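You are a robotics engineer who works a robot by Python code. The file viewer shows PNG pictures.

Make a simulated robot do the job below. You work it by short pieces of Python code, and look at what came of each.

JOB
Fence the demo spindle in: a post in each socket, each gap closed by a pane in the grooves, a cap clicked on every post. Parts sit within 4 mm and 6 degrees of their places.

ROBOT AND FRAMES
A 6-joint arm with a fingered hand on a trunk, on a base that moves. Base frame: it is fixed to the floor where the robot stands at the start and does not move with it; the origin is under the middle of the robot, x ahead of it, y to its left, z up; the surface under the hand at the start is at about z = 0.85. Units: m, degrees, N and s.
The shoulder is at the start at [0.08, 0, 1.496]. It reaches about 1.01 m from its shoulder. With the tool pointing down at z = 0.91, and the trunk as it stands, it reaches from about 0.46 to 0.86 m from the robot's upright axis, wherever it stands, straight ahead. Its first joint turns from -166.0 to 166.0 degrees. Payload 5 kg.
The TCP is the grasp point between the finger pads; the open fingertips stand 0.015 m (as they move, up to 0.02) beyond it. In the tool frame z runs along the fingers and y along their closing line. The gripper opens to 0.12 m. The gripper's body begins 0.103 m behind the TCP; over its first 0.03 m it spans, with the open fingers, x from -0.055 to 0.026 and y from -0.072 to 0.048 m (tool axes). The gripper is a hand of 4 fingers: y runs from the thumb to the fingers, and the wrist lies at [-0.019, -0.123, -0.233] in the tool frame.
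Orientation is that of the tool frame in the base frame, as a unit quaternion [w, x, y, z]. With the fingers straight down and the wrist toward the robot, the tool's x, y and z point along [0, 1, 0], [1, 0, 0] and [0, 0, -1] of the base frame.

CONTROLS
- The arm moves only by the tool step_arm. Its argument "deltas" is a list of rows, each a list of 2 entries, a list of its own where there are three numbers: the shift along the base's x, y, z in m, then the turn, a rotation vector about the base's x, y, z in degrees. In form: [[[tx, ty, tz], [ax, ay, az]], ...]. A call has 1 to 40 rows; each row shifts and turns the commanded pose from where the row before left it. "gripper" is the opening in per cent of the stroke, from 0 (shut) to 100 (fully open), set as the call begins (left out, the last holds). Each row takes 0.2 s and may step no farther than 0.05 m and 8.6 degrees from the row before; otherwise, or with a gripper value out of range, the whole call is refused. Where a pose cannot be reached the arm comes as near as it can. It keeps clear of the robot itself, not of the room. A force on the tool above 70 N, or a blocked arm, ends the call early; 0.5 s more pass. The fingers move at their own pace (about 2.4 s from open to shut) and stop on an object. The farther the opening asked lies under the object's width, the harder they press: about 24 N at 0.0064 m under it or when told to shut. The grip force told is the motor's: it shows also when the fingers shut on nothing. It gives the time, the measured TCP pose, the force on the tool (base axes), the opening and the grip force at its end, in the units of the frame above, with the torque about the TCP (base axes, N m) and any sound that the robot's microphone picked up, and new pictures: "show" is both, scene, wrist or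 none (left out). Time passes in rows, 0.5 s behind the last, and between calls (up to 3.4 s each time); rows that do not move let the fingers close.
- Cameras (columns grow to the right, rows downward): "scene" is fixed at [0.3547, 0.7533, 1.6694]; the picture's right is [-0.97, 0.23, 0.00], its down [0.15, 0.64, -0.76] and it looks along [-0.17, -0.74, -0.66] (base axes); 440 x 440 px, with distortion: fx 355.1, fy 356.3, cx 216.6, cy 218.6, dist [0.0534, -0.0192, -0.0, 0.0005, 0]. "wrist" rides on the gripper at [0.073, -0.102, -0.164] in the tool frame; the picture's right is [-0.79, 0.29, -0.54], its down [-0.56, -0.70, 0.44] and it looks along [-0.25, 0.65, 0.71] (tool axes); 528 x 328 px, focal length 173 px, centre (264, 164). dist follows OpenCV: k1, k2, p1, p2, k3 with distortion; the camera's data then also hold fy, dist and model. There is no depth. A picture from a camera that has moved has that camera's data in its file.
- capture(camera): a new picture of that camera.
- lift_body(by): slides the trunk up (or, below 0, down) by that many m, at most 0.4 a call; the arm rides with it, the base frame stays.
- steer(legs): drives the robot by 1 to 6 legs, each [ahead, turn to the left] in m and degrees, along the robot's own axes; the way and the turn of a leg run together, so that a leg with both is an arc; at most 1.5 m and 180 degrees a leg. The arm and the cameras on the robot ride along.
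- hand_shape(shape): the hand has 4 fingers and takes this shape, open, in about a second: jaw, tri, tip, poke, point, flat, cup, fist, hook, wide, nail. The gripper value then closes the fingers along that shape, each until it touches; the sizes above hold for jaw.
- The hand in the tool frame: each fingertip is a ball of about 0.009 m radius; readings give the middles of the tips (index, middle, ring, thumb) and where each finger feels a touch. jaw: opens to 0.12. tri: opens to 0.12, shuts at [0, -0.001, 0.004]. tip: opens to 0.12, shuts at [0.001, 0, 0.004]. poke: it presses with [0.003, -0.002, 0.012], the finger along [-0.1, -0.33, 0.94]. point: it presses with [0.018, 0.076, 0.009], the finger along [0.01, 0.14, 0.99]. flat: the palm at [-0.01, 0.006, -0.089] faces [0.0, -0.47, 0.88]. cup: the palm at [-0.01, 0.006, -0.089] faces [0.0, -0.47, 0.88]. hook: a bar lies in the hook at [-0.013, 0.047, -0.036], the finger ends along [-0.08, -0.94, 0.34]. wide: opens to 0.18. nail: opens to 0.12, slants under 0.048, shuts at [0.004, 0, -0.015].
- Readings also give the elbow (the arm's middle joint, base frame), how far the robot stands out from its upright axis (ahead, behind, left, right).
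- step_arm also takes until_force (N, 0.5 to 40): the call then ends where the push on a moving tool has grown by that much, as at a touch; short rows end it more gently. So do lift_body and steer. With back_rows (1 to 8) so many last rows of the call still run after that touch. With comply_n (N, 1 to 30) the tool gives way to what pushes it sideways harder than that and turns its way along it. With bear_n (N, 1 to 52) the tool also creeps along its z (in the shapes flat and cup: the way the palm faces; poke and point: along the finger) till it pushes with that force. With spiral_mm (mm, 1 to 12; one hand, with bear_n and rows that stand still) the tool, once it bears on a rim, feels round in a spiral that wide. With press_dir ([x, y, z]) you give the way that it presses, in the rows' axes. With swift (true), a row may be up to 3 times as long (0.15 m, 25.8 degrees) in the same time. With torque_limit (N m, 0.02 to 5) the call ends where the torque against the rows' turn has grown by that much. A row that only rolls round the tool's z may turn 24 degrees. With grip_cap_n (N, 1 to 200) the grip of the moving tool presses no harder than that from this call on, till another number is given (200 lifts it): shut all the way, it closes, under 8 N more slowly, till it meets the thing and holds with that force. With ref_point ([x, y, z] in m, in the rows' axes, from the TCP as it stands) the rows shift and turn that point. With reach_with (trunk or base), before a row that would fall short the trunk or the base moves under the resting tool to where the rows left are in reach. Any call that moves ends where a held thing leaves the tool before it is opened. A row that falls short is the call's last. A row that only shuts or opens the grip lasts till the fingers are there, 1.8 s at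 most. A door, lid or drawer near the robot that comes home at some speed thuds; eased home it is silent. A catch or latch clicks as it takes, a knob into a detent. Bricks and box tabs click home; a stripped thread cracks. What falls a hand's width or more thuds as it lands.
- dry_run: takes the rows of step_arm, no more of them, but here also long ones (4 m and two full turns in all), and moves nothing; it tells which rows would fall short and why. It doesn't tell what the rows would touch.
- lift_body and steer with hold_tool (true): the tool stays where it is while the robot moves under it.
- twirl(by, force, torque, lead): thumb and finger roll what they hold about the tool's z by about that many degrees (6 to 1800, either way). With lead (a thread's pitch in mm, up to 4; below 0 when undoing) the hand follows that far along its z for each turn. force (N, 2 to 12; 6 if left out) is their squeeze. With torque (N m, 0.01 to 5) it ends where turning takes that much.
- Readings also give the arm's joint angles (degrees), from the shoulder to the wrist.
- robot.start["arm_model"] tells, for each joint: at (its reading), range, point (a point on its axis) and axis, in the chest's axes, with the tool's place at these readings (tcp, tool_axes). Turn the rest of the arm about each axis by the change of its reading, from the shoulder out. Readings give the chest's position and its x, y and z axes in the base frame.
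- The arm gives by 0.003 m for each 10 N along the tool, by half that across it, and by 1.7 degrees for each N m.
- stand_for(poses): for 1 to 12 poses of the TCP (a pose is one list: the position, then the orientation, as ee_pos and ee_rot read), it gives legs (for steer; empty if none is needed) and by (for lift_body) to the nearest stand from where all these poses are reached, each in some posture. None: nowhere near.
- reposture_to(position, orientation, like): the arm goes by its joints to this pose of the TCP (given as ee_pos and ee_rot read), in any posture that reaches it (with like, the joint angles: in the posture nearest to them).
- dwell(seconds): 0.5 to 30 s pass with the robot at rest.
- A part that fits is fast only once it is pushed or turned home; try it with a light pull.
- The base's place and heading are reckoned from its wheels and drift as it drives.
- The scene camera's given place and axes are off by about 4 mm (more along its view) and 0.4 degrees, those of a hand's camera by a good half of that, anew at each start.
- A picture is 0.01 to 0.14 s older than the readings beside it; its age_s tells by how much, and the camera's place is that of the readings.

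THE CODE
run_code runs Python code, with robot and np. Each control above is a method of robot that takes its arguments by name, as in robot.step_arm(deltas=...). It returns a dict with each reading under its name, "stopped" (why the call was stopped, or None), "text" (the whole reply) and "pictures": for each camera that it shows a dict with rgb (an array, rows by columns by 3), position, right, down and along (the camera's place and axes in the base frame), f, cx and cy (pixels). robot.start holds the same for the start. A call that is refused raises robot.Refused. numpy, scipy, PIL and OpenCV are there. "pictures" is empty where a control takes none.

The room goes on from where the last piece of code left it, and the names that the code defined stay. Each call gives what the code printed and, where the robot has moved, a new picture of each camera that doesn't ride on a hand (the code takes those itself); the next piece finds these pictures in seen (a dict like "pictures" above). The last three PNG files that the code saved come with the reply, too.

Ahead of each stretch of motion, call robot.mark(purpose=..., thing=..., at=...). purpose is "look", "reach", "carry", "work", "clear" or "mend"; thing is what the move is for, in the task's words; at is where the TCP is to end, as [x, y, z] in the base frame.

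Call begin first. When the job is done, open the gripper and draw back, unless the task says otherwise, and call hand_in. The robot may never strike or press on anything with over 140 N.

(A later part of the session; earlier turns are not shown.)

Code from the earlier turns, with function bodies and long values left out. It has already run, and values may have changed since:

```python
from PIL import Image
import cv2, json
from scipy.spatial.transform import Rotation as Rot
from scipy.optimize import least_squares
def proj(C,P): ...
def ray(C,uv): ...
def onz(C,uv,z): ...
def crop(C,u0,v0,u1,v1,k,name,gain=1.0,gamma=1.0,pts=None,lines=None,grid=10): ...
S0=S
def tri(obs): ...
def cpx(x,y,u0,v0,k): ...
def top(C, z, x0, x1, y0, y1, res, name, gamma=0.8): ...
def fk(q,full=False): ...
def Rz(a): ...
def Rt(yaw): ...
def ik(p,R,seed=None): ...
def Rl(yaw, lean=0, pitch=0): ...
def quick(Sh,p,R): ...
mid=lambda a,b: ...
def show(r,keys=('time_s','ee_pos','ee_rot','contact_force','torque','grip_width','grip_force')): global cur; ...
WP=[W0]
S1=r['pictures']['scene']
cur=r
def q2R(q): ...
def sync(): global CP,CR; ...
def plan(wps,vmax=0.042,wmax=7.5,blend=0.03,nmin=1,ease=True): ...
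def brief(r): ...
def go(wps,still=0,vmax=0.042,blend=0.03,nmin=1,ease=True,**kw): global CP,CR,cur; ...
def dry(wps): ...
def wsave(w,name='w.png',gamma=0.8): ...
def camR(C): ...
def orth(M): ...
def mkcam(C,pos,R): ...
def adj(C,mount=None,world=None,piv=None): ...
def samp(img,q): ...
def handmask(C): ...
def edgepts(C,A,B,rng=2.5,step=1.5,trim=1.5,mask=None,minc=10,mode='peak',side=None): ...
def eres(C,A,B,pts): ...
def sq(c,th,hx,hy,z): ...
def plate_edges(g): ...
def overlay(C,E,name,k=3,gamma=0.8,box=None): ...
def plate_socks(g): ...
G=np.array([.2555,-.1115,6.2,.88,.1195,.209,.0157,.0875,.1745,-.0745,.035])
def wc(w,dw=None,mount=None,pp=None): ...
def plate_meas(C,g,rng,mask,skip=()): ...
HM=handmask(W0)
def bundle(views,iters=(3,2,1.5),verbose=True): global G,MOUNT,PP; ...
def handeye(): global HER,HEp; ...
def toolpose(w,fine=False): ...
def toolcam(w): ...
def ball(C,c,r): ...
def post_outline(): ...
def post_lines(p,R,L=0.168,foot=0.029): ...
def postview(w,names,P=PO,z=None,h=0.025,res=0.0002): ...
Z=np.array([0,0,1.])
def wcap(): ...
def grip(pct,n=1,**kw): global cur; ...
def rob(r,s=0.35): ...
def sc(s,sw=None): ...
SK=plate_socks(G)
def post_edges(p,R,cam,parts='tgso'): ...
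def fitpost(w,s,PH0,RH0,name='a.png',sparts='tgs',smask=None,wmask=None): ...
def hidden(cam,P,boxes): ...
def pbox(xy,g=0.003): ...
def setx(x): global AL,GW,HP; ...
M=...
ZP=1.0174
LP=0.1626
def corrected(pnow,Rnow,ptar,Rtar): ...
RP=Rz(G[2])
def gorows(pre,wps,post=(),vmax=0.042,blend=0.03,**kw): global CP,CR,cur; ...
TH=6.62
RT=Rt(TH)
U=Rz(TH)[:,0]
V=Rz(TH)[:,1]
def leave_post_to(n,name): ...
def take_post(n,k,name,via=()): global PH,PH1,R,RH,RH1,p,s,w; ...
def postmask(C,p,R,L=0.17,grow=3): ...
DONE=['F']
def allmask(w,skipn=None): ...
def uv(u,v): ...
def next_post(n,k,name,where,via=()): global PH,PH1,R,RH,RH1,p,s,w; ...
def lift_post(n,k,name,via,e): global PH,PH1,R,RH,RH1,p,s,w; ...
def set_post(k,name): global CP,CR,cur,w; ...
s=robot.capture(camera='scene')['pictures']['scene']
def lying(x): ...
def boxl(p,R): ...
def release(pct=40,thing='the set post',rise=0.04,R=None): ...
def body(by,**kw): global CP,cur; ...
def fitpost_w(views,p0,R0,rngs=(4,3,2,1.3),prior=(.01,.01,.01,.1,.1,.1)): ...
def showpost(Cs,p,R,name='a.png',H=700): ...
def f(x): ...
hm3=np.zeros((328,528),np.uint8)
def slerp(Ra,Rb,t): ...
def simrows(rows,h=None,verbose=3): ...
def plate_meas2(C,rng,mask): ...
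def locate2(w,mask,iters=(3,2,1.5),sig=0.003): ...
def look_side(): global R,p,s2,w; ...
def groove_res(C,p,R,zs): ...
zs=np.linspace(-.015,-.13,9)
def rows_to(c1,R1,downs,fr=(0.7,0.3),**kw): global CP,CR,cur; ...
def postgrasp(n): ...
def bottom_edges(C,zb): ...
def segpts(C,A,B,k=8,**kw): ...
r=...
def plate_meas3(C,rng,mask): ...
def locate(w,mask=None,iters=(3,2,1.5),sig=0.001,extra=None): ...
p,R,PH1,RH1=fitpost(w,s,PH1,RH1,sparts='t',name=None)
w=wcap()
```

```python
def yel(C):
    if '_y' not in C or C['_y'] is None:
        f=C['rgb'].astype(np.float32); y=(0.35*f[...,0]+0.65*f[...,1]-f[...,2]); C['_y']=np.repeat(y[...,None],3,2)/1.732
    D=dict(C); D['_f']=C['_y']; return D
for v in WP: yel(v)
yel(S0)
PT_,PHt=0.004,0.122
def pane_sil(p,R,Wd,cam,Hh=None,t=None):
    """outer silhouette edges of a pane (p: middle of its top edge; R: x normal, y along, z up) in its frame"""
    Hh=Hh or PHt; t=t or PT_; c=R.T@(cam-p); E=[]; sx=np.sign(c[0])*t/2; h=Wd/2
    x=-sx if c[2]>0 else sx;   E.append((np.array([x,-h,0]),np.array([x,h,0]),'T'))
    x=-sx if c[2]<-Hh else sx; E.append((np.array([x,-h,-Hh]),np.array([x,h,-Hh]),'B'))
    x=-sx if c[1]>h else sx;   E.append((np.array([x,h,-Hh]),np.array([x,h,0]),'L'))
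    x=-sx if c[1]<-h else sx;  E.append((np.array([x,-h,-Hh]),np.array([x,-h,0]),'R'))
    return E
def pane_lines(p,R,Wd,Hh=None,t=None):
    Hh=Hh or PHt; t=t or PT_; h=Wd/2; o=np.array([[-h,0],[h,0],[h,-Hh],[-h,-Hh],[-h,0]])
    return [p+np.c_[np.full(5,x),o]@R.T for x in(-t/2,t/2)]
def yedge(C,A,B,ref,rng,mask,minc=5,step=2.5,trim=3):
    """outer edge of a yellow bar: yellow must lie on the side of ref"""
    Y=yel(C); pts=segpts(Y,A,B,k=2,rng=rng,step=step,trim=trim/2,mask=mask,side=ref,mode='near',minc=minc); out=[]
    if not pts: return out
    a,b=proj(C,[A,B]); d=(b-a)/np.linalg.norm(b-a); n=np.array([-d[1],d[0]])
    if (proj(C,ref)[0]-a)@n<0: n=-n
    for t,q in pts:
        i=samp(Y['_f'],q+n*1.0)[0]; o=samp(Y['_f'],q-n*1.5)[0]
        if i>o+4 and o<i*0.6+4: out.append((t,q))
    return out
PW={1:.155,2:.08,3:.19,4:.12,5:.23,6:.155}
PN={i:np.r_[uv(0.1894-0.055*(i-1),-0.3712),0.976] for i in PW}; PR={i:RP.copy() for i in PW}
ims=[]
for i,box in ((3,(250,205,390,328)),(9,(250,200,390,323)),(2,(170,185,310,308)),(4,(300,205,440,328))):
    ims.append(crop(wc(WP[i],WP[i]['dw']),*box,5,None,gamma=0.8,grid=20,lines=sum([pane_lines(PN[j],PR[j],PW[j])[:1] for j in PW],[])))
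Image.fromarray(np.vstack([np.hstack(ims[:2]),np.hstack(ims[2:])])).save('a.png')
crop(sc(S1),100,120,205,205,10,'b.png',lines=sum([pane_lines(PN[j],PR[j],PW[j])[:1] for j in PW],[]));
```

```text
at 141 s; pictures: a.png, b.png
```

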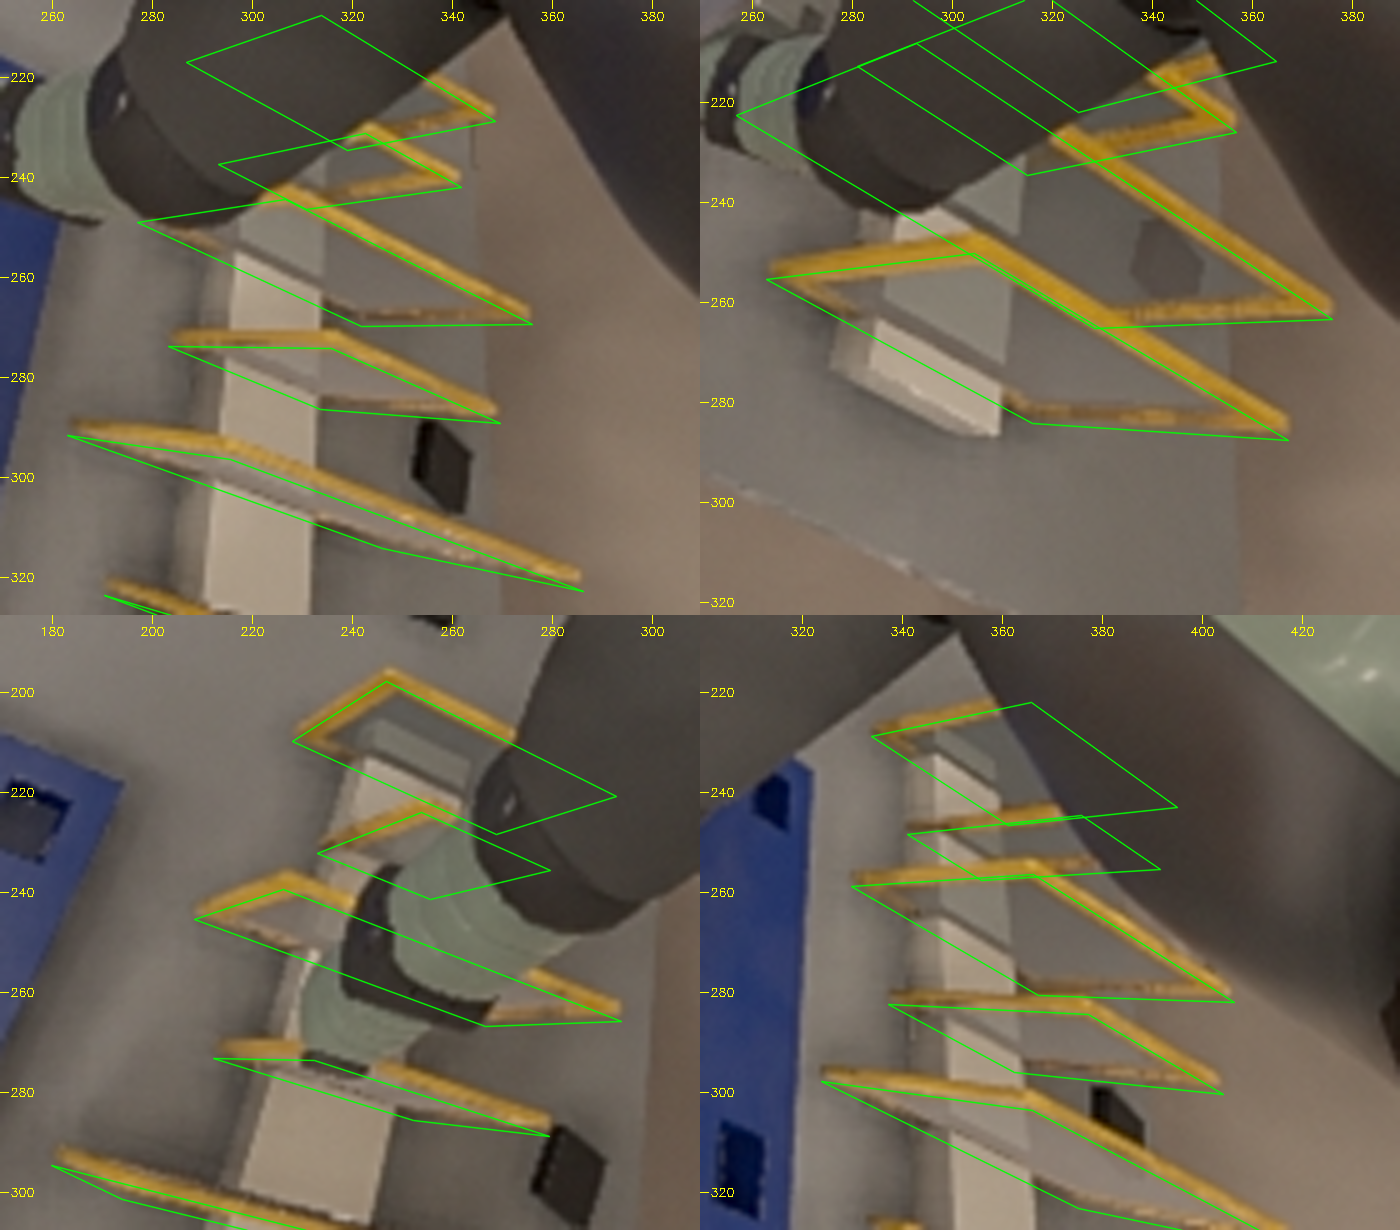

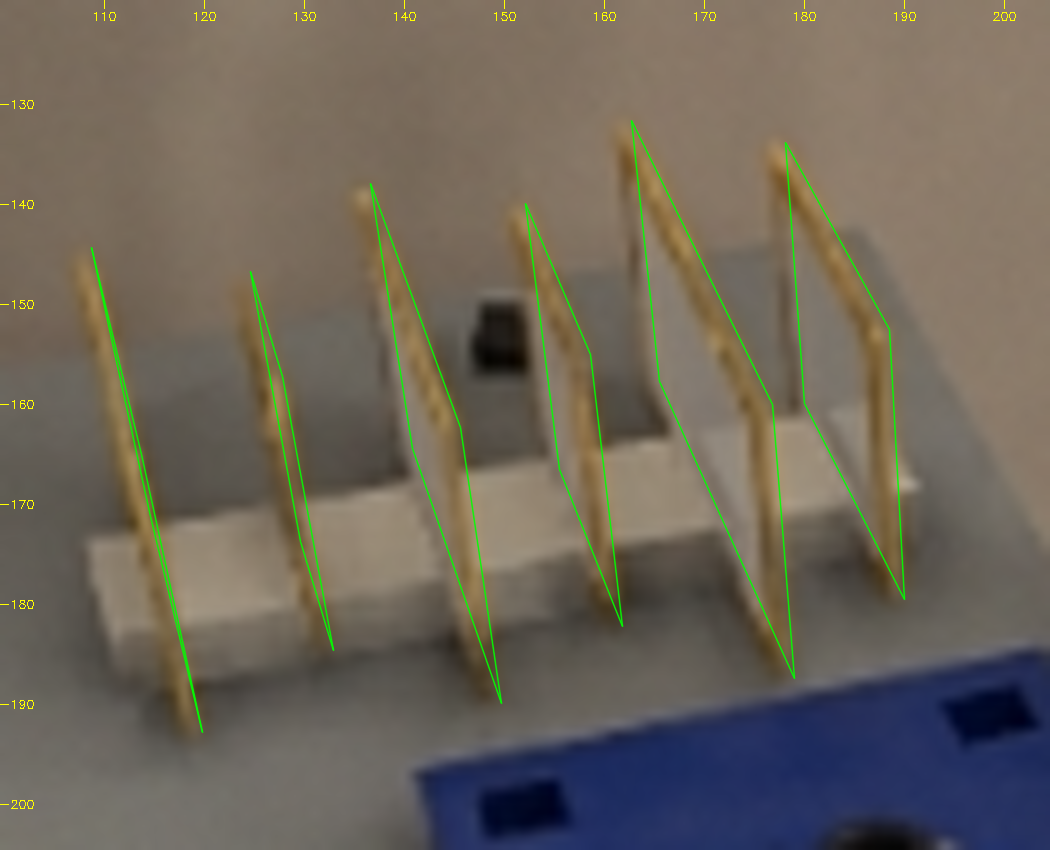

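```python
GAP={1:.175,2:.10,3:.21,4:.14,5:.25,6:.175}
vi=[2,3,4,5,9,10,13,14,16,19,20,32]
Cs=[wc(WP[i],WP[i]['dw']) for i in vi]
XP=np.r_[0.976,0.122,0.004,0.020,np.ravel([[0.1894-0.055*j+0.002,-0.3712,0] for j in range(6)])]
def pset(x):
    out={}
    for j in range(6):
        u,v,t=x[4+3*j:7+3*j]; out[j+1]=(np.r_[uv(u,v),x[0]],RP@Rot.from_euler('y',t,degrees=True).as_matrix(),GAP[j+1]-x[3])
    return out
for rng in (2,1.5,1.2):
    ps=pset(XP); M=[]
    for ci,C in enumerate(Cs):
        for j,(p,R,Wd) in ps.items():
            for k,(A,B,n) in enumerate(pane_sil(p,R,Wd,C['position'],XP[1],XP[2])):
                ref=p+R@[0,0,-.06]
                if abs((R.T@(C['position']-p))[0])<0.04: continue
                pts=yedge(C,p+R@A,p+R@B,ref,rng,None)
                if len(pts)>=3: M.append((ci,j,k,pts,n))
    def f(x,split=False):
        ps=pset(x); rs=[]
        for ci,j,k,pts,n in M:
            p,R,Wd=ps[j]; A,B,_=pane_sil(p,R,Wd,Cs[ci]['position'],x[1],x[2])[k]; rs.append(eres(Cs[ci],p+R@A,p+R@B,pts))
        if split: return rs
        return np.r_[np.concatenate([rob(r)*np.sqrt(3/len(r)) for r in rs]),x[6::3]/2]
    r=least_squares(f,XP,x_scale=np.r_[[1e-3]*4,[1e-3,1e-3,.3]*6],max_nfev=10); XP=r.x
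sd=np.sqrt(np.diag(np.linalg.inv(r.jac.T@r.jac)))
print(XP[:4],sd[:4]); print(XP[4:].reshape(6,3)); print(sd[4:].reshape(6,3)); print(len(M),np.median(np.abs(np.concatenate(f(XP,True)))))
ps=pset(XP); ims=[]
for i,box in ((3,(250,205,390,328)),(9,(250,200,390,323)),(2,(170,185,310,308)),(4,(300,205,440,328))):
    C=wc(WP[i],WP[i]['dw'])
    ims.append(crop(C,*box,5,None,gamma=0.8,grid=20,lines=[np.array([p+R@A,p+R@B]) for p,R,Wd in ps.values() for A,B,n in pane_sil(p,R,Wd,C['position'],XP[1],XP[2])]))
Image.fromarray(np.vstack([np.hstack(ims[:2]),np.hstack(ims[2:])])).save('a.png')
```

```text
Traceback (most recent call last):
  File "code63", line 18, in <module>
    pts=yedge(C,p+R@A,p+R@B,ref,rng,None)
  File "code62", line 27, in yedge
    i=samp(Y['_f'],q+n*1.0)[0]; o=samp(Y['_f'],q-n*1.5)[0]
      ~~~~^^^^^^^^^^^^^^^^^
  File "code13", line 17, in samp
    return np.stack([map_coordinates(img[...,c],[q[...,1],q[...,0]],order=1,mode='nearest') for c in range(3)],-1)
                     ~~~~~~~~~~~~~~~^^^^^^^^^^^^^^^^^^^^^^^^^^^^^^^^^^^^^^^^^^^^^^^^^^^^^^^
RuntimeError: input and output rank must be > 0
at 141 s; pictures: none, as the robot has not moved
```

```python
def yedge(C,A,B,ref,rng,mask,minc=5,step=2.5,trim=3):
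    Y=yel(C); pts=segpts(Y,A,B,k=2,rng=rng,step=step,trim=trim/2,mask=mask,side=ref,mode='near',minc=minc); out=[]
    if not pts: return out
    a,b=proj(C,[A,B]); d=(b-a)/np.linalg.norm(b-a); n=np.array([-d[1],d[0]])
    if (proj(C,ref)[0]-a)@n<0: n=-n
    for t,q in pts:
        i,o=samp(Y['_f'],np.array([q+n*1.0,q-n*1.5]))[:,0]
        if i>o+4 and o<i*0.6+4: out.append((t,q))
    return out
for rng in (2,1.5,1.2):
    ps=pset(XP); M=[]
    for ci,C in enumerate(Cs):
        for j,(p,R,Wd) in ps.items():
            for k,(A,B,n) in enumerate(pane_sil(p,R,Wd,C['position'],XP[1],XP[2])):
                ref=p+R@[0,0,-.06]
                if abs((R.T@(C['position']-p))[0])<0.04: continue
                pts=yedge(C,p+R@A,p+R@B,ref,rng,None)
                if len(pts)>=3: M.append((ci,j,k,pts,n))
    def f(x,split=False):
        ps=pset(x); rs=[]
        for ci,j,k,pts,n in M:
            p,R,Wd=ps[j]; A,B,_=pane_sil(p,R,Wd,Cs[ci]['position'],x[1],x[2])[k]; rs.append(eres(Cs[ci],p+R@A,p+R@B,pts))
        if split: return rs
        return np.r_[np.concatenate([rob(r)*np.sqrt(3/len(r)) for r in rs]),x[6::3]/2]
    r=least_squares(f,XP,x_scale=np.r_[[1e-3]*4,[1e-3,1e-3,.3]*6],max_nfev=10); XP=r.x
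sd=np.sqrt(np.diag(np.linalg.inv(r.jac.T@r.jac)))
print(XP[:4],sd[:4]); print(XP[4:].reshape(6,3)); print(sd[4:].reshape(6,3)); print(len(M),np.median(np.abs(np.concatenate(f(XP,True)))))
ps=pset(XP); ims=[]
for i,box in ((3,(250,205,390,328)),(9,(250,200,390,323)),(2,(170,185,310,308)),(4,(300,205,440,328))):
    C=wc(WP[i],WP[i]['dw'])
    ims.append(crop(C,*box,5,None,gamma=0.8,grid=20,lines=[np.array([p+R@A,p+R@B]) for p,R,Wd in ps.values() for A,B,n in pane_sil(p,R,Wd,C['position'],XP[1],XP[2])]))
Image.fromarray(np.vstack([np.hstack(ims[:2]),np.hstack(ims[2:])])).save('a.png')
```

```text
[0.9761 0.1218 0.0052 0.0206] [0.0004 0.0007 0.0002 0.0007]
[[ 0.1925 -0.3699 -0.0499]
 [ 0.1377 -0.3703 -0.0681]
 [ 0.0826 -0.3708  0.052 ]
 [ 0.0274 -0.3715 -0.3677]
 [-0.027  -0.3702  0.5769]
 [-0.0822 -0.3729  0.0065]]
[[0.0004 0.0006 0.2961]
 [0.0003 0.0007 0.2994]
 [0.0002 0.0004 0.1364]
 [0.0002 0.0006 0.1417]
 [0.0002 0.0008 0.1758]
 [0.0003 0.0007 0.1657]]
133 0.19018049237621346
at 141 s; pictures: a.png
```

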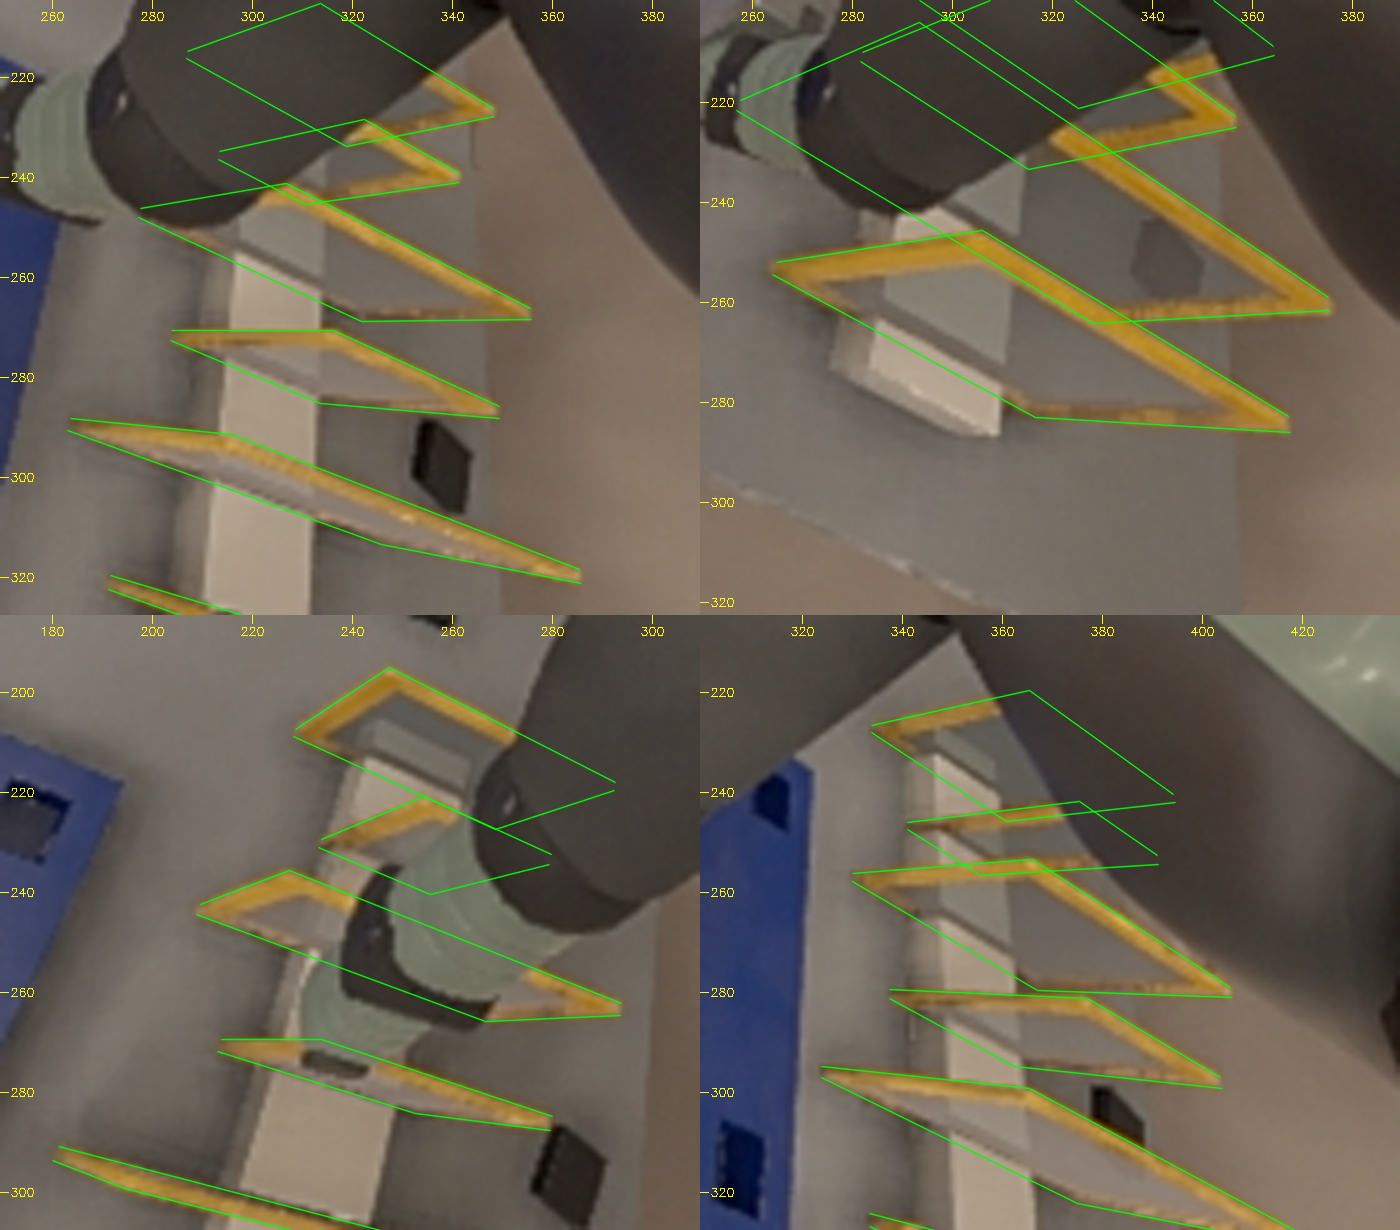

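```python
ps=pset(XP); PT_,PHt=0.0050,0.1215; ZT=0.976
OFF=np.array([.0014,.001,0])
def panegrasp(j,Rg=None,xo=0.010,depth=0.012):
    p,R,Wd=ps[j]; return p+xo*V-depth*Z-0.0015*U
g=panegrasp(3)-OFF
if release(pct=38):
    go([(CP+0.045*Z,RT)],vmax=0.02)
    robot.mark(purpose='reach',thing='19 cm pane',at=g.tolist())
    wps=[(np.r_[CP[:2],1.075]-0.03*V,RT),(np.r_[g[:2],1.075]+0.04*V,RT),(np.r_[g[:2],1.03],RT),(np.r_[g[:2],1.0],RT)]
    dry(wps+[(g,RT)])
    r=gorows([],wps,post=[-0.012*Z,-0.012*Z,-0.008*Z,(g[2]-0.968)*Z],blend=0.025,gripper=22)
    w=wcap(); locate(w,allmask(w)); pt,Rt_=toolpose(w,True); print('pane in tool',Rt_.T@(ps[3][0]-pt))
    C=wc(w,w['dw'])
    crop(C,130,100,400,328,5,'a.png',gamma=0.8,grid=20,lines=[np.array([p+R@A,p+R@B]) for p,R,Wd in [ps[3]] for A,B,n in pane_sil(p,R,Wd,C['position'])])
```

```text
t 142.5 pos [0.3193, 0.076, 0.9964] yaw 7.0 z [ 0.004 -0.017 -1.   ] F [0.3, 0.3, -0.2] T [0.0, 0.0, 0.02] w 0.0439 gf 0.2 | STOP: None
     mean force: [0.58, 0.04, 0.79]
     joints allow a turn about the tool's z of: [130.0, -140.0]
     tips [[0.0082, 0.0325, 0.0046], [-0.0148, 0.0316, 0.0046], [-0.0359, 0.032, -0.0003], [0.0004, -0.0331, 0.0039]]
t 143.8 pos [0.3184, 0.0768, 1.0443] yaw 6.3 z [ 0.001  0.001 -1.   ] F [-0.1, -0.5, -0.2] T [0.01, -0.01, 0.01] w 0.0441 gf 0.1 | STOP: None
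     joints allow a turn about the tool's z of: [90.0, -170.0]
     err mm [-0.7  0.8  0.3] J [-17.8, 13.1, 0.0, 102.9, -7.3, -79.7, 11.2]
every row is in reach
fingertips at the last pose, as now bent (base frame): [[0.407, -0.449, 0.959], [0.41, -0.472, 0.959], [0.413, -0.493, 0.964], [0.345, -0.465, 0.96]]
t 148.3 pos [0.3767, -0.4613, 0.9635] yaw 6.5 z [ 0.001 -0.001 -1.   ] F [0.1, -0.5, 1.1] T [-0.01, -0.03, -0.01] w 0.0253 gf 0.1 | STOP: None
     joints allow a turn about the tool's z of: [110.0, -10.0]
     err mm [-0.7 -0.3 -0.6] J [39.6, 40.0, 0.0, 45.2, 29.4, -60.8, -54.4]
   cam tool [ 0.3789 -0.4612  0.964 ] yaw 6.54 [-0.0003  0.0019 -1.    ] -cmd mm [ 1.5 -0.2 -0.1]
   located: dw mm [ 0.1 -0.1 -0. ] [-0.01  0.   -0.04] n 72 med 0.05 tool [ 0.3789 -0.4614  0.964 ] -cmd [ 1.5 -0.4 -0.1] [-0.0003  0.0018 -1.    ] yaw 6.50
pane in tool [-0.0086  0.0015 -0.0121]
at 148 s; pictures: scene, a.png
```

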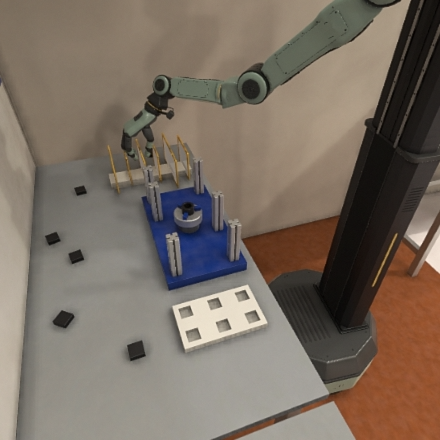

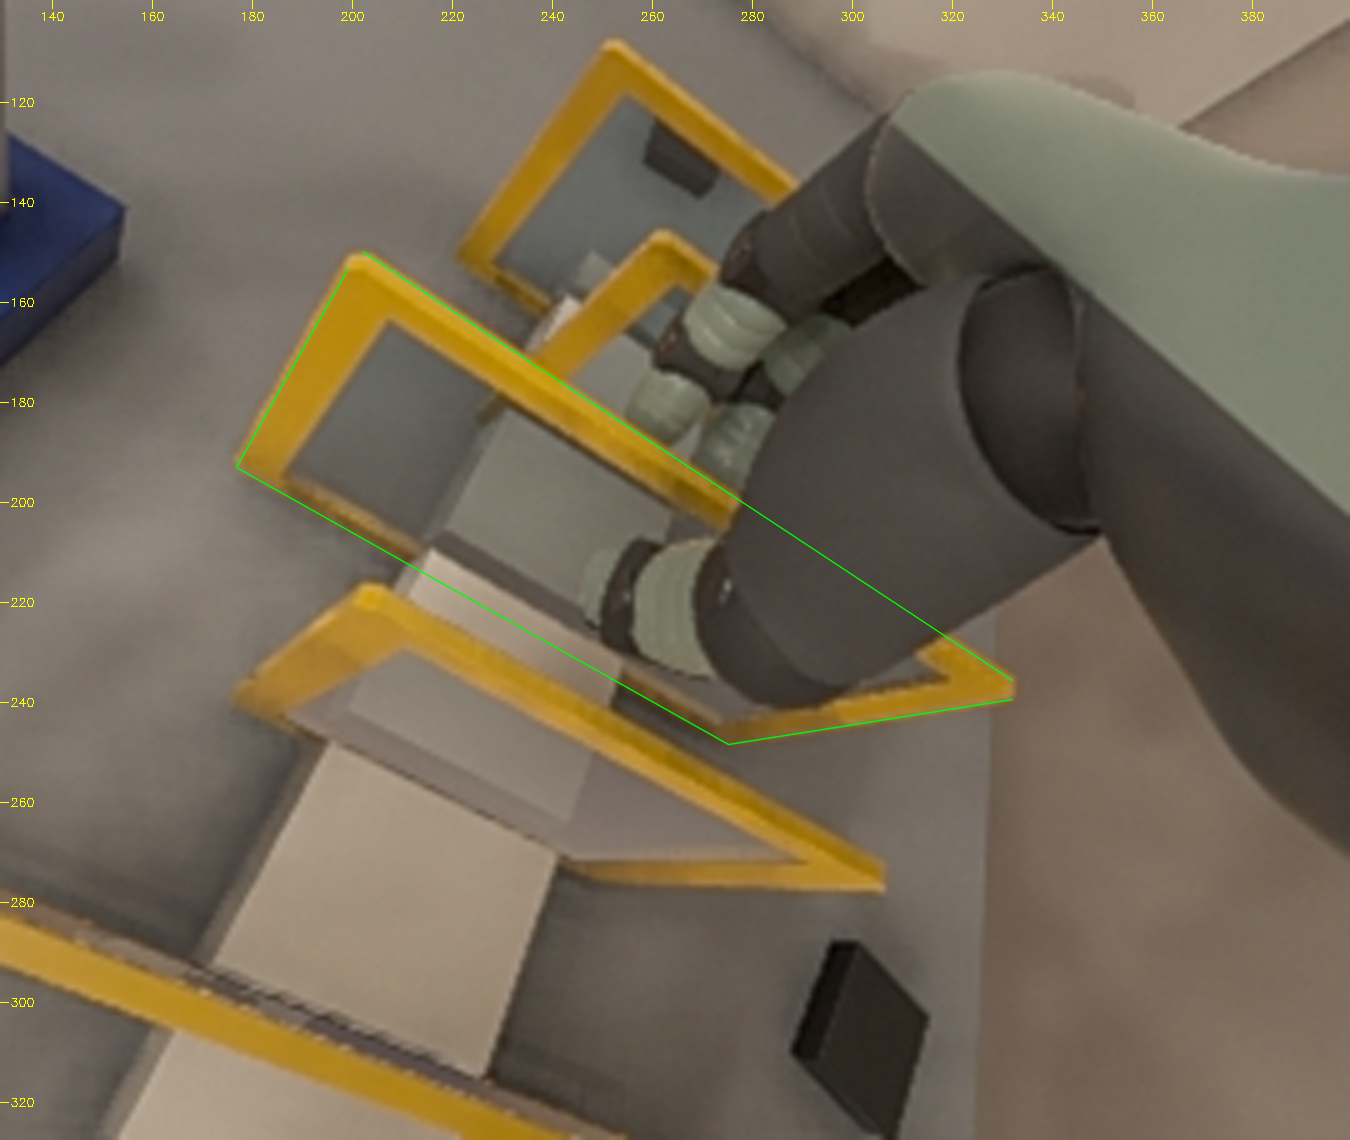

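```python
wpre=w; yel(wpre)
def fitpane(w,Wd,PH0,RH0,rngs=(4,3,2,1.3),prior=(.002,.0015,.001,.08,.03,.06),s=None,verbose=True):
    pt,Rt_=toolpose(w,True); yel(w); C=wc(w,w['dw']); x=np.zeros(6)
    pose=lambda x:(pt+Rt_@(PH0+x[:3]),Rt_@Rot.from_rotvec(x[3:]).as_matrix()@RH0)
    views=[(C,None,1.0)]+([(sc(s),None,0.7)] if s is not None else [])
    for rng in rngs:
        p,R=pose(x); M=[]
        for C_,m,wt in views:
            for k,(A,B,n) in enumerate(pane_sil(p,R,Wd,C_['position'])):
                for t0,t1 in ((0,.5),(.5,1)):
                    a,b=A+t0*(B-A),A+t1*(B-A)
                    pts=yedge(C_,p+R@a,p+R@b,p+R@[0,0,-.06],rng if C_ is C else min(rng,1.5),m,step=2,trim=2)
                    if len(pts)>=3: M.append((C_,a,b,pts,wt,n))
        def f(x,split=False):
            p,R=pose(x); rs=[eres(C_,p+R@A,p+R@B,pts) for C_,A,B,pts,wt,n in M]
            if split: return rs
            return np.r_[np.concatenate([rob(r)*m[4]*np.sqrt(3/max(3,len(r))) for r,m in zip(rs,M)]),x/np.array(prior)]
        x=least_squares(f,x,x_scale=[1e-3]*3+[1e-2]*3).x
    p,R=pose(x)
    if verbose:
        print('   dx mm',(x[:3]*1000).round(1),'rot',np.degrees(x[3:]).round(2),' '.join('%s%s:%.1f'%('S' if 'dist' in m[0] else '',m[5],np.median(rr)) for m,rr in zip(M,f(x,True))))
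    return p,R,Rt_.T@(p-pt),Rt_.T@R
def sil_lines(C,p,R,Wd): return [np.array([p+R@A,p+R@B]) for A,B,n in pane_sil(p,R,Wd,C['position'])]
Wd=ps[3][2]; PH=Rt_.T@(ps[3][0]-pt); RH=Rt_.T@ps[3][1]
p,R,PH,RH=fitpane(wpre,Wd,PH,RH,rngs=(2,1.3))
grip(0)
w=wcap(); locate(w,allmask(w)); p,R,PH1,RH1=fitpane(w,Wd,PH,RH)
robot.mark(purpose='carry',thing='19 cm pane to the near right gap',at=np.r_[(SK['E']+SK['F'])/2,0.99].tolist())
go([(CP+0.05*Z,None)],vmax=0.014)
w=wcap(); print(cur['fingertips']); locate(w,allmask(w)); p,R,PH1,RH1=fitpane(w,Wd,PH1,RH1,rngs=(6,4,3,2,1.3)); print(PH1,RH1)
C=wc(w,w['dw']); crop(C,150,120,360,290,6,'a.png',gamma=0.8,grid=20,lines=sil_lines(C,p,R,Wd));
```

```text
dx mm [ 1.1 -0.1 -0.7] rot [ 0.01 -0.03  0.15] T:0.1 T:-0.0 B:-0.0 B:0.0 L:-0.1 L:0.0 R:0.0 R:0.1
t 149.8 pos [0.3768, -0.4615, 0.963] yaw 6.5 z [ 0.001 -0.001 -1.   ] F [-0.2, 0.1, 1.1] T [-0.03, 0.0, 0.07] w 0.0002 gf 24.8 | STOP: None
     mean force: [-0.08, 0.19, 0.19]
     touch: [[0.0077, 0.0018, 0.005], [-0.0147, 0.0012, 0.0043], [-0.0358, 0.0013, 0.0006], [0.0002, -0.0029, 0.0041]]
     joints allow a turn about the tool's z of: [110.0, -10.0]
     tips [[0.0073, 0.0069, 0.0044], [-0.0142, 0.0075, 0.0039], [-0.0362, 0.0083, 0.001], [0.0, -0.0094, 0.004]]
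   cam tool [ 0.3791 -0.4613  0.9635] yaw 6.62 [-0.0007  0.0016 -1.    ] -cmd mm [ 1.7 -0.3 -0.6]
   located: dw mm [ 0.  -0.1 -0. ] [-0.    0.01 -0.05] n 71 med 0.05 tool [ 0.3791 -0.4615  0.9635] -cmd [ 1.7 -0.5 -0.6] [-0.0008  0.0015 -1.    ] yaw 6.57
   dx mm [ 0.1  0.1 -0.3] rot [ 0.12 -0.03  0.98] T:0.1 T:-0.0 B:-0.1 B:0.1 L:-0.1 L:0.0 R:-0.0 R:0.0
t 151.3 pos [0.3795, -0.4616, 1.0133] yaw 6.5 z [ 0.001 -0.001 -1.   ] F [0.1, 0.1, -0.9] T [0.0, 0.0, -0.01] w 0.0002 gf 23.6 | STOP: None
     touch: [[0.009, 0.0025, 0.0043], [-0.0132, 0.0012, 0.004], [-0.0347, -0.0002, 0.0], [0.0003, -0.0018, 0.0034]]
     joints allow a turn about the tool's z of: [120.0, -20.0]
     err mm [ 2.1 -0.6 -0.8] J [39.4, 39.0, 0.0, 55.7, 27.3, -69.0, -49.3]
   cam tool [ 0.3799 -0.4609  1.014 ] yaw 6.57 [ 0.0003  0.0012 -1.    ] -cmd mm [ 2.5  0.2 -0.1]
[[0.0082, 0.009, 0.0053], [-0.0142, 0.0075, 0.0039], [-0.0352, 0.0065, -0.0001], [0.0012, -0.0088, 0.0026]]
   located: dw mm [0.6 0.3 0.4] [ 0.04 -0.04 -0.08] n 69 med 0.06 tool [ 0.3806 -0.4606  1.0144] -cmd [3.2 0.4 0.3] [ 0.001   0.0019 -1.    ] yaw 6.49
   dx mm [ 0.5  1.1 -0.5] rot [ 3.46 -0.83  4.4 ] T:0.0 T:0.0 B:-0.1 B:0.0 L:-0.0 L:-0.0 R:0.0 R:0.0
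[-0.0069  0.0027 -0.0136] [[-0.0948  0.9954  0.0147]
 [ 0.9935  0.0937  0.0641]
 [ 0.0625  0.0207 -0.9978]]
at 151 s; pictures: scene, a.png
```

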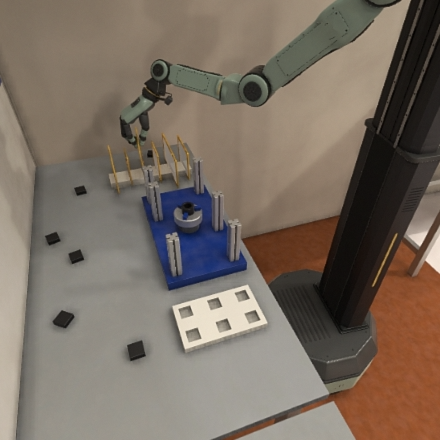

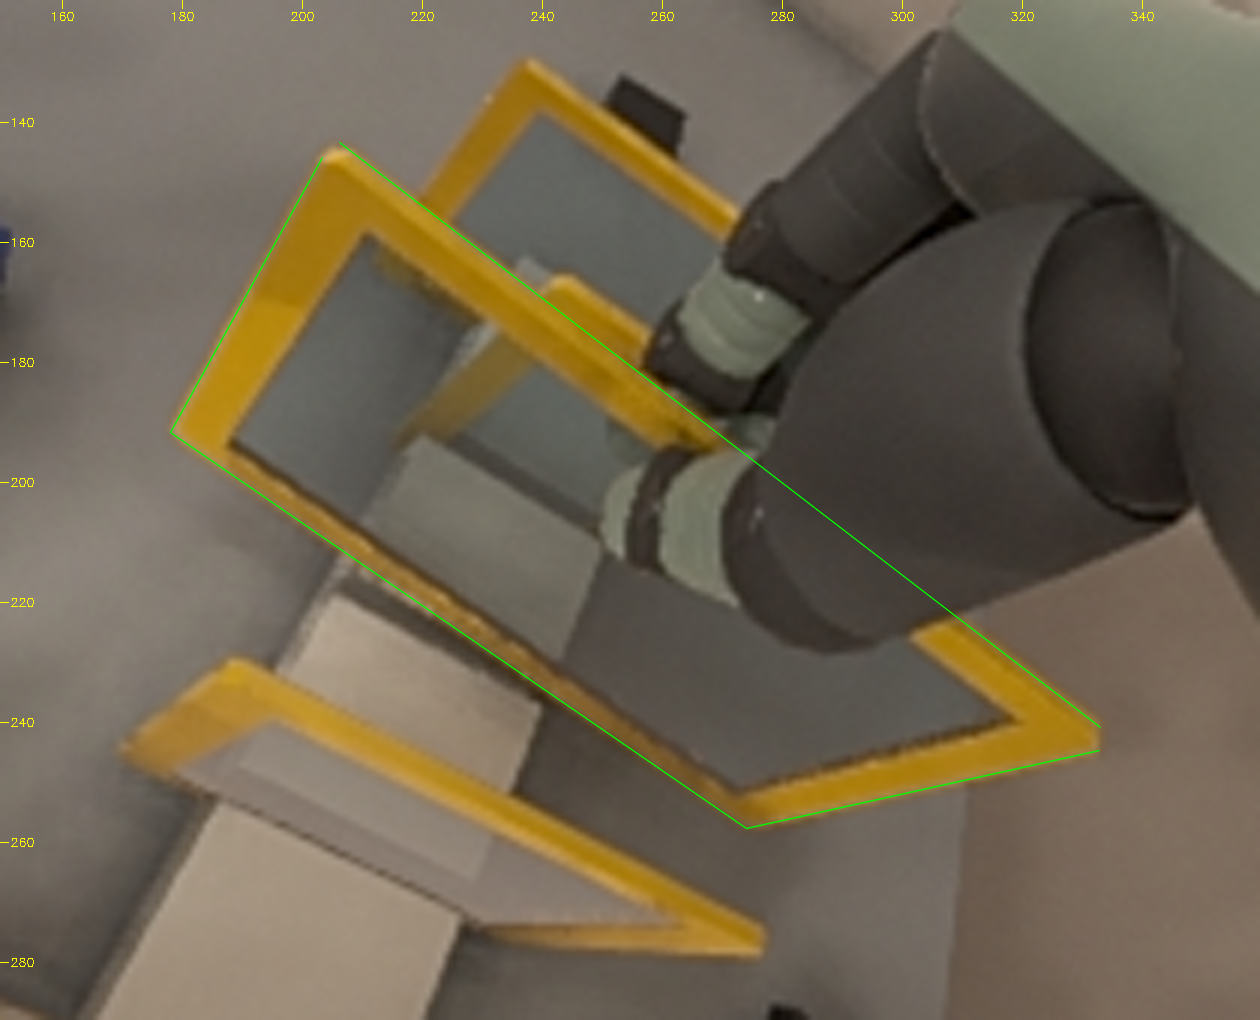

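```python
def pane_target(a,b,zb,flip=0):
    """pane pose over the gap a-b with its lower edge at zb"""
    c=(SK[a]+SK[b])/2; return np.r_[c,zb+PHt],RP@Rz(flip)
def tool_for(pp,Rp,PH,RH):
    Rtool=Rp@RH.T; return pp-Rtool@PH,Rtool
OFF=np.array([.0016,.0005,0])
pp,Rp=pane_target('E','F',ZP+0.010); tp_,Rtp=tool_for(pp,Rp,PH1,RH1); print(tp_)
wps=[(np.r_[CP[:2],1.10],CR),(np.array([0.31,-0.40,1.158]),slerp(CR,Rtp,.5)),(tp_-OFF+0.018*Z,Rtp),(tp_-OFF,Rtp)]
dry(wps)
r=go(wps,blend=0.025)
w=wcap(); s=robot.capture(camera='scene')['pictures']['scene']; print(cur['fingertips'])
def panemask(C,p,R,Wd,grow=4):
    m=np.zeros(C['rgb'].shape[:2],np.uint8); P=np.vstack([np.linspace(a,b,6) for L in pane_lines(p,R,Wd) for a,b in zip(L[:-1],L[1:])]); P=P[(P-C['position'])@C['along']>0.03]
    if len(P)<3: return m
    cv2.fillConvexPoly(m,cv2.convexHull(np.round(proj(C,P)).astype(np.int32)),1); return cv2.dilate(m,np.ones((2*grow+1,2*grow+1),np.uint8))
pt,Rt_=toolpose(w); locate(w,allmask(w)|panemask(wc(w),pt+Rt_@PH1,Rt_@RH1,Wd))
p,R,PH1,RH1=fitpane(w,Wd,PH1,RH1); print(PH1,RH1)
C=wc(w,w['dw']); Ls=sil_lines(C,p,R,Wd)+[post_lines(np.r_[SK[k],ZP],RP)[0] for k in 'ABCDEF']
crop(C,150,130,350,290,7,'a.png',gamma=0.8,grid=20,lines=Ls); wsave(w,'b.png')
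```

```text
[ 0.1746 -0.1841  1.1352]
every row is in reach
fingertips at the last pose, as now bent (base frame): [[0.181, -0.175, 1.131], [0.185, -0.197, 1.132], [0.187, -0.219, 1.135], [0.166, -0.185, 1.132]]
t 154.4 pos [0.1729, -0.1847, 1.1352] yaw 12.0 z [ 0.054  0.026 -0.998] F [-0.2, -0.5, -1.3] T [0.0, 0.0, -0.02] w 0.0002 gf 23.8 | STOP: None
     touch: [[0.011, 0.0021, 0.0046], [-0.0139, 0.0013, 0.0042], [-0.0365, -0.0002, 0.0001], [0.0013, -0.0015, 0.004]]
     joints allow a turn about the tool's z of: [80.0, -30.0]
     err mm [-0.1 -0.1 -0. ] J [26.6, 0.3, 0.0, 135.4, 24.4, -101.1, -25.2]
   cam tool [ 0.1743 -0.1818  1.1352] yaw 11.96 [ 0.0562  0.0268 -0.9981] -cmd mm [ 1.4  2.7 -0. ]
[[0.0107, 0.0076, 0.0054], [-0.0142, 0.0075, 0.0039], [-0.0361, 0.0062, -0.0003], [0.0021, -0.0099, 0.0034]]
   located: dw mm [-0.  -1.  -0.2] [-0.1  -0.01 -0.1 ] n 79 med 0.14 tool [ 0.1742 -0.1833  1.1351] -cmd [ 1.3  1.2 -0.1] [ 0.0564  0.025  -0.9981] yaw 11.87
   dx mm [ 0.5 -0.1  0.3] rot [ 0.13  1.65 -2.38] T:-0.1 T:0.0 B:-0.0 B:-0.0 L:-0.0 L:0.0 R:-0.0 R:-0.1
[-0.0064  0.0026 -0.0133] [[-0.0517  0.9986 -0.0113]
 [ 0.9964  0.0524  0.0663]
 [ 0.0668 -0.0078 -0.9977]]
at 154 s; pictures: scene, a.png, b.png
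```

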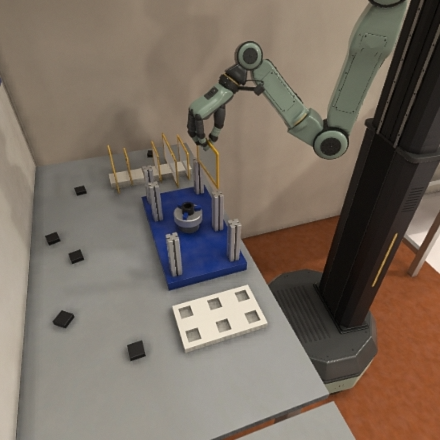

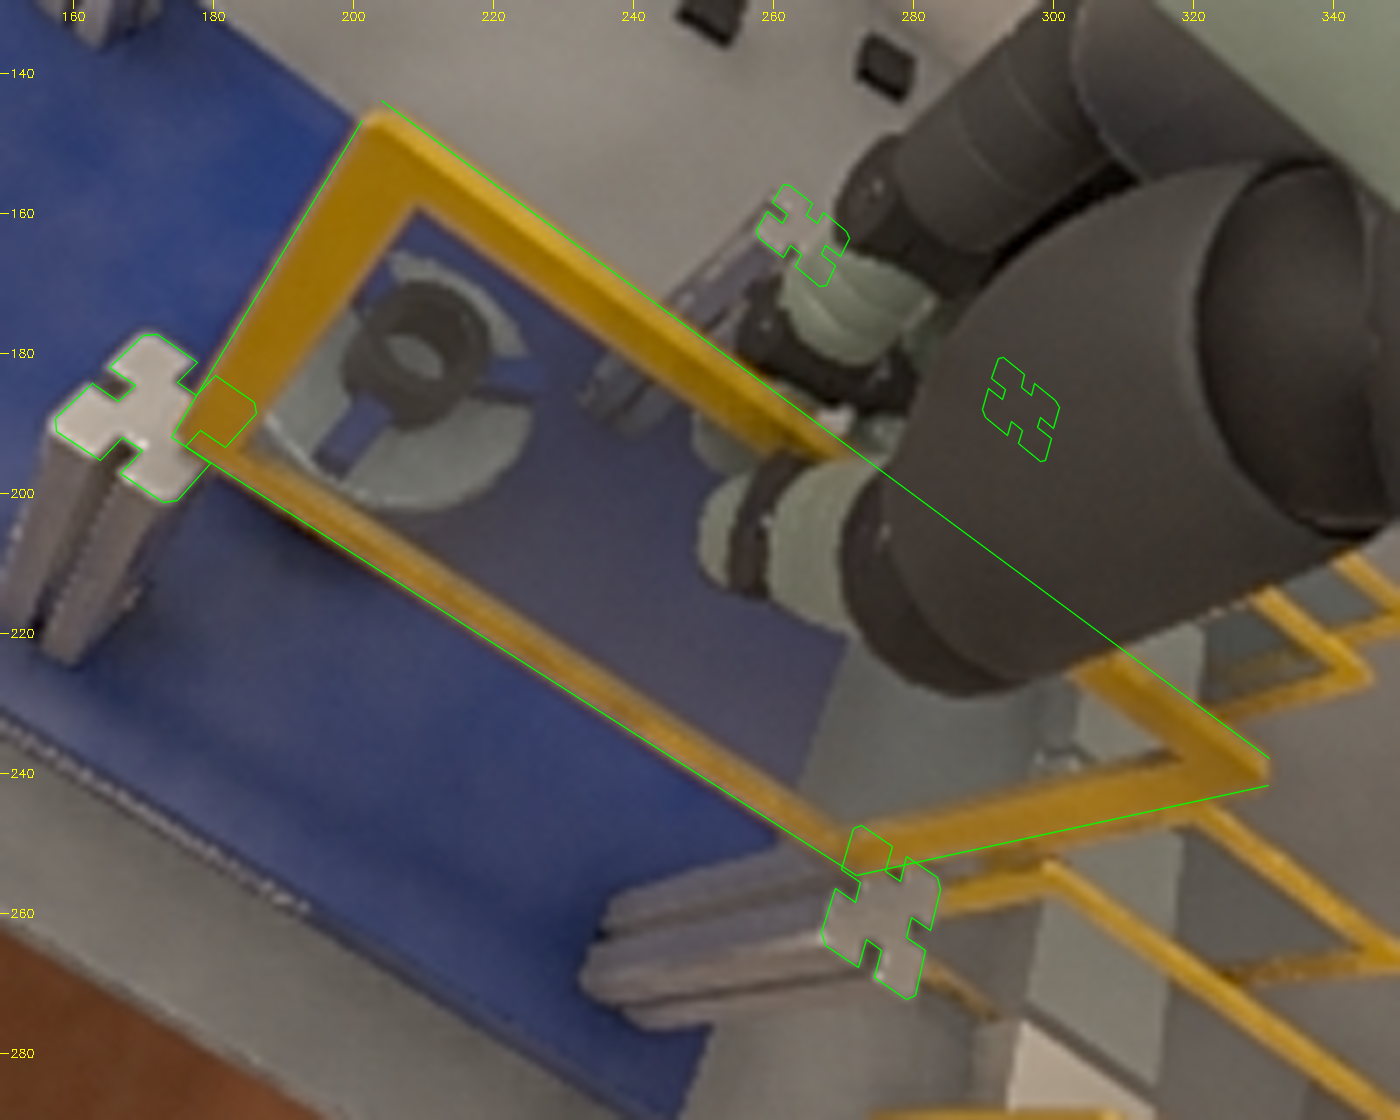

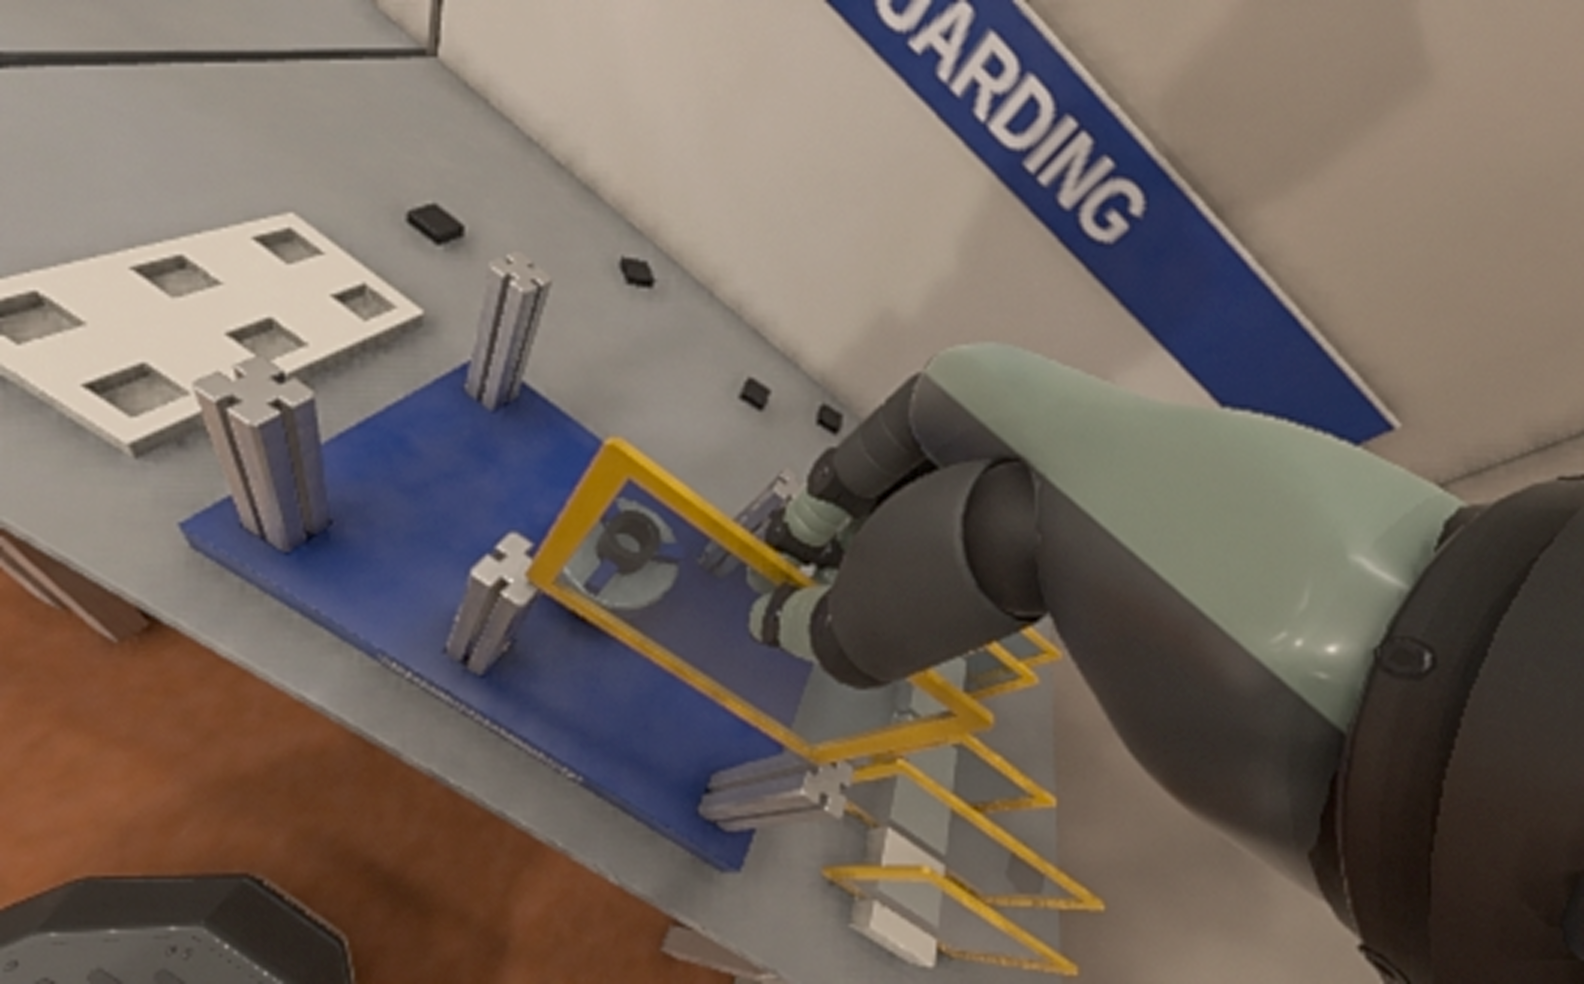

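```python
def fittop(C,xy,mask=None,z=None,rngs=(1.5,1.2)):
    z=z or ZP; x=np.zeros(3); o=post_outline(); segs=[(o[i],o[(i+1)%len(o)]) for i in range(len(o)) if i%6!=5]
    T=lambda a,x:np.r_[np.array(xy)+x[:2]+Rz(TH+x[2])[:2,:2]@a,z]
    for rng in rngs:
        M=[]
        for a,b in segs:
            pts=edgepts(C,T(a,x),T(b,x),rng=rng,mask=mask,trim=0.8,step=0.8,minc=6,mode='near')
            if len(pts)>=2: M.append((a,b,pts))
        if len(M)<4: return None
        f=lambda x:np.r_[np.concatenate([rob(eres(C,T(a,x),T(b,x),pts))*np.sqrt(2/len(pts)) for a,b,pts in M]),x/[.001,.001,1.]]
        x=least_squares(f,x,x_scale=[1e-3,1e-3,1]).x
    return np.array(xy)+x[:2],TH+x[2],len(M)
def gapreport(w,a,b,p,R,Wd,name='a.png'):
    C=wc(w,w['dw']); m=hm3|panemask(C,p,R,Wd,grow=1); T={}
    for k in (a,b):
        t=fittop(C,SK[k],m); T[k]=(SK[k],TH,0) if t is None else t
        d=T[k][0]-SK[k]; print('   post',k,'off u,v mm %.1f %.1f'%(d@U[:2]*1e3,d@V[:2]*1e3),'yaw %.1f'%T[k][1],T[k][2])
    e=(T[a][0]-T[b][0]); e/=np.linalg.norm(e)
    if e@R[:2,1]<0: a,b=b,a; e=-e
    n=np.array([e[1],-e[0]]); gs=[]
    for k,sg in ((a,1),(b,-1)):
        gpt=T[k][0]+Rz(T[k][1]-TH)[:2,:2]@(-sg*e*0.0105); c=p+R@[0,sg*Wd/2,-PHt]; d=c[:2]-gpt; gs.append(gpt)
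        print('   corner at',k,'across %.1f along(+outward) %.1f height over top %.1f'%(d@n*1e3,sg*d@e*1e3,(c[2]-ZP)*1e3))
    print('   pane up axis',R[:,2])
    e=gs[0]-gs[1]; Rp=Rz(np.degrees(np.arctan2(e[1],e[0]))-90)
    if name:
        ims=[]
        for k in (a,b):
            u,v=proj(C,np.r_[SK[k],ZP])[0].astype(int); u=min(max(u,22),505); v=min(max(v,22),305)
            Ls=sil_lines(C,p,R,Wd)+[post_lines(np.r_[T[k][0],ZP],Rz(T[k][1]))[0]]
            ims.append(np.vstack([crop(C,u-22,v-22,u+22,v+22,12,None,gamma=0.8,lines=Ls),crop(C,u-22,v-22,u+22,v+22,12,None,gamma=0.8)]))
        Image.fromarray(np.hstack(ims)).save(name)
    return (gs[0]+gs[1])/2,Rp
gc,Rp=gapreport(w,'E','F',p,R,Wd)
```

```text
post E off u,v mm -0.4 0.6 yaw 6.9 13
   post F off u,v mm 0.1 0.0 yaw 6.5 12
   corner at E across -4.7 along(+outward) 3.6 height over top 11.9
   corner at F across 2.4 along(+outward) -4.1 height over top 7.4
   pane up axis [ 0.0109 -0.0224  0.9997]
at 154 s; pictures: a.png
```

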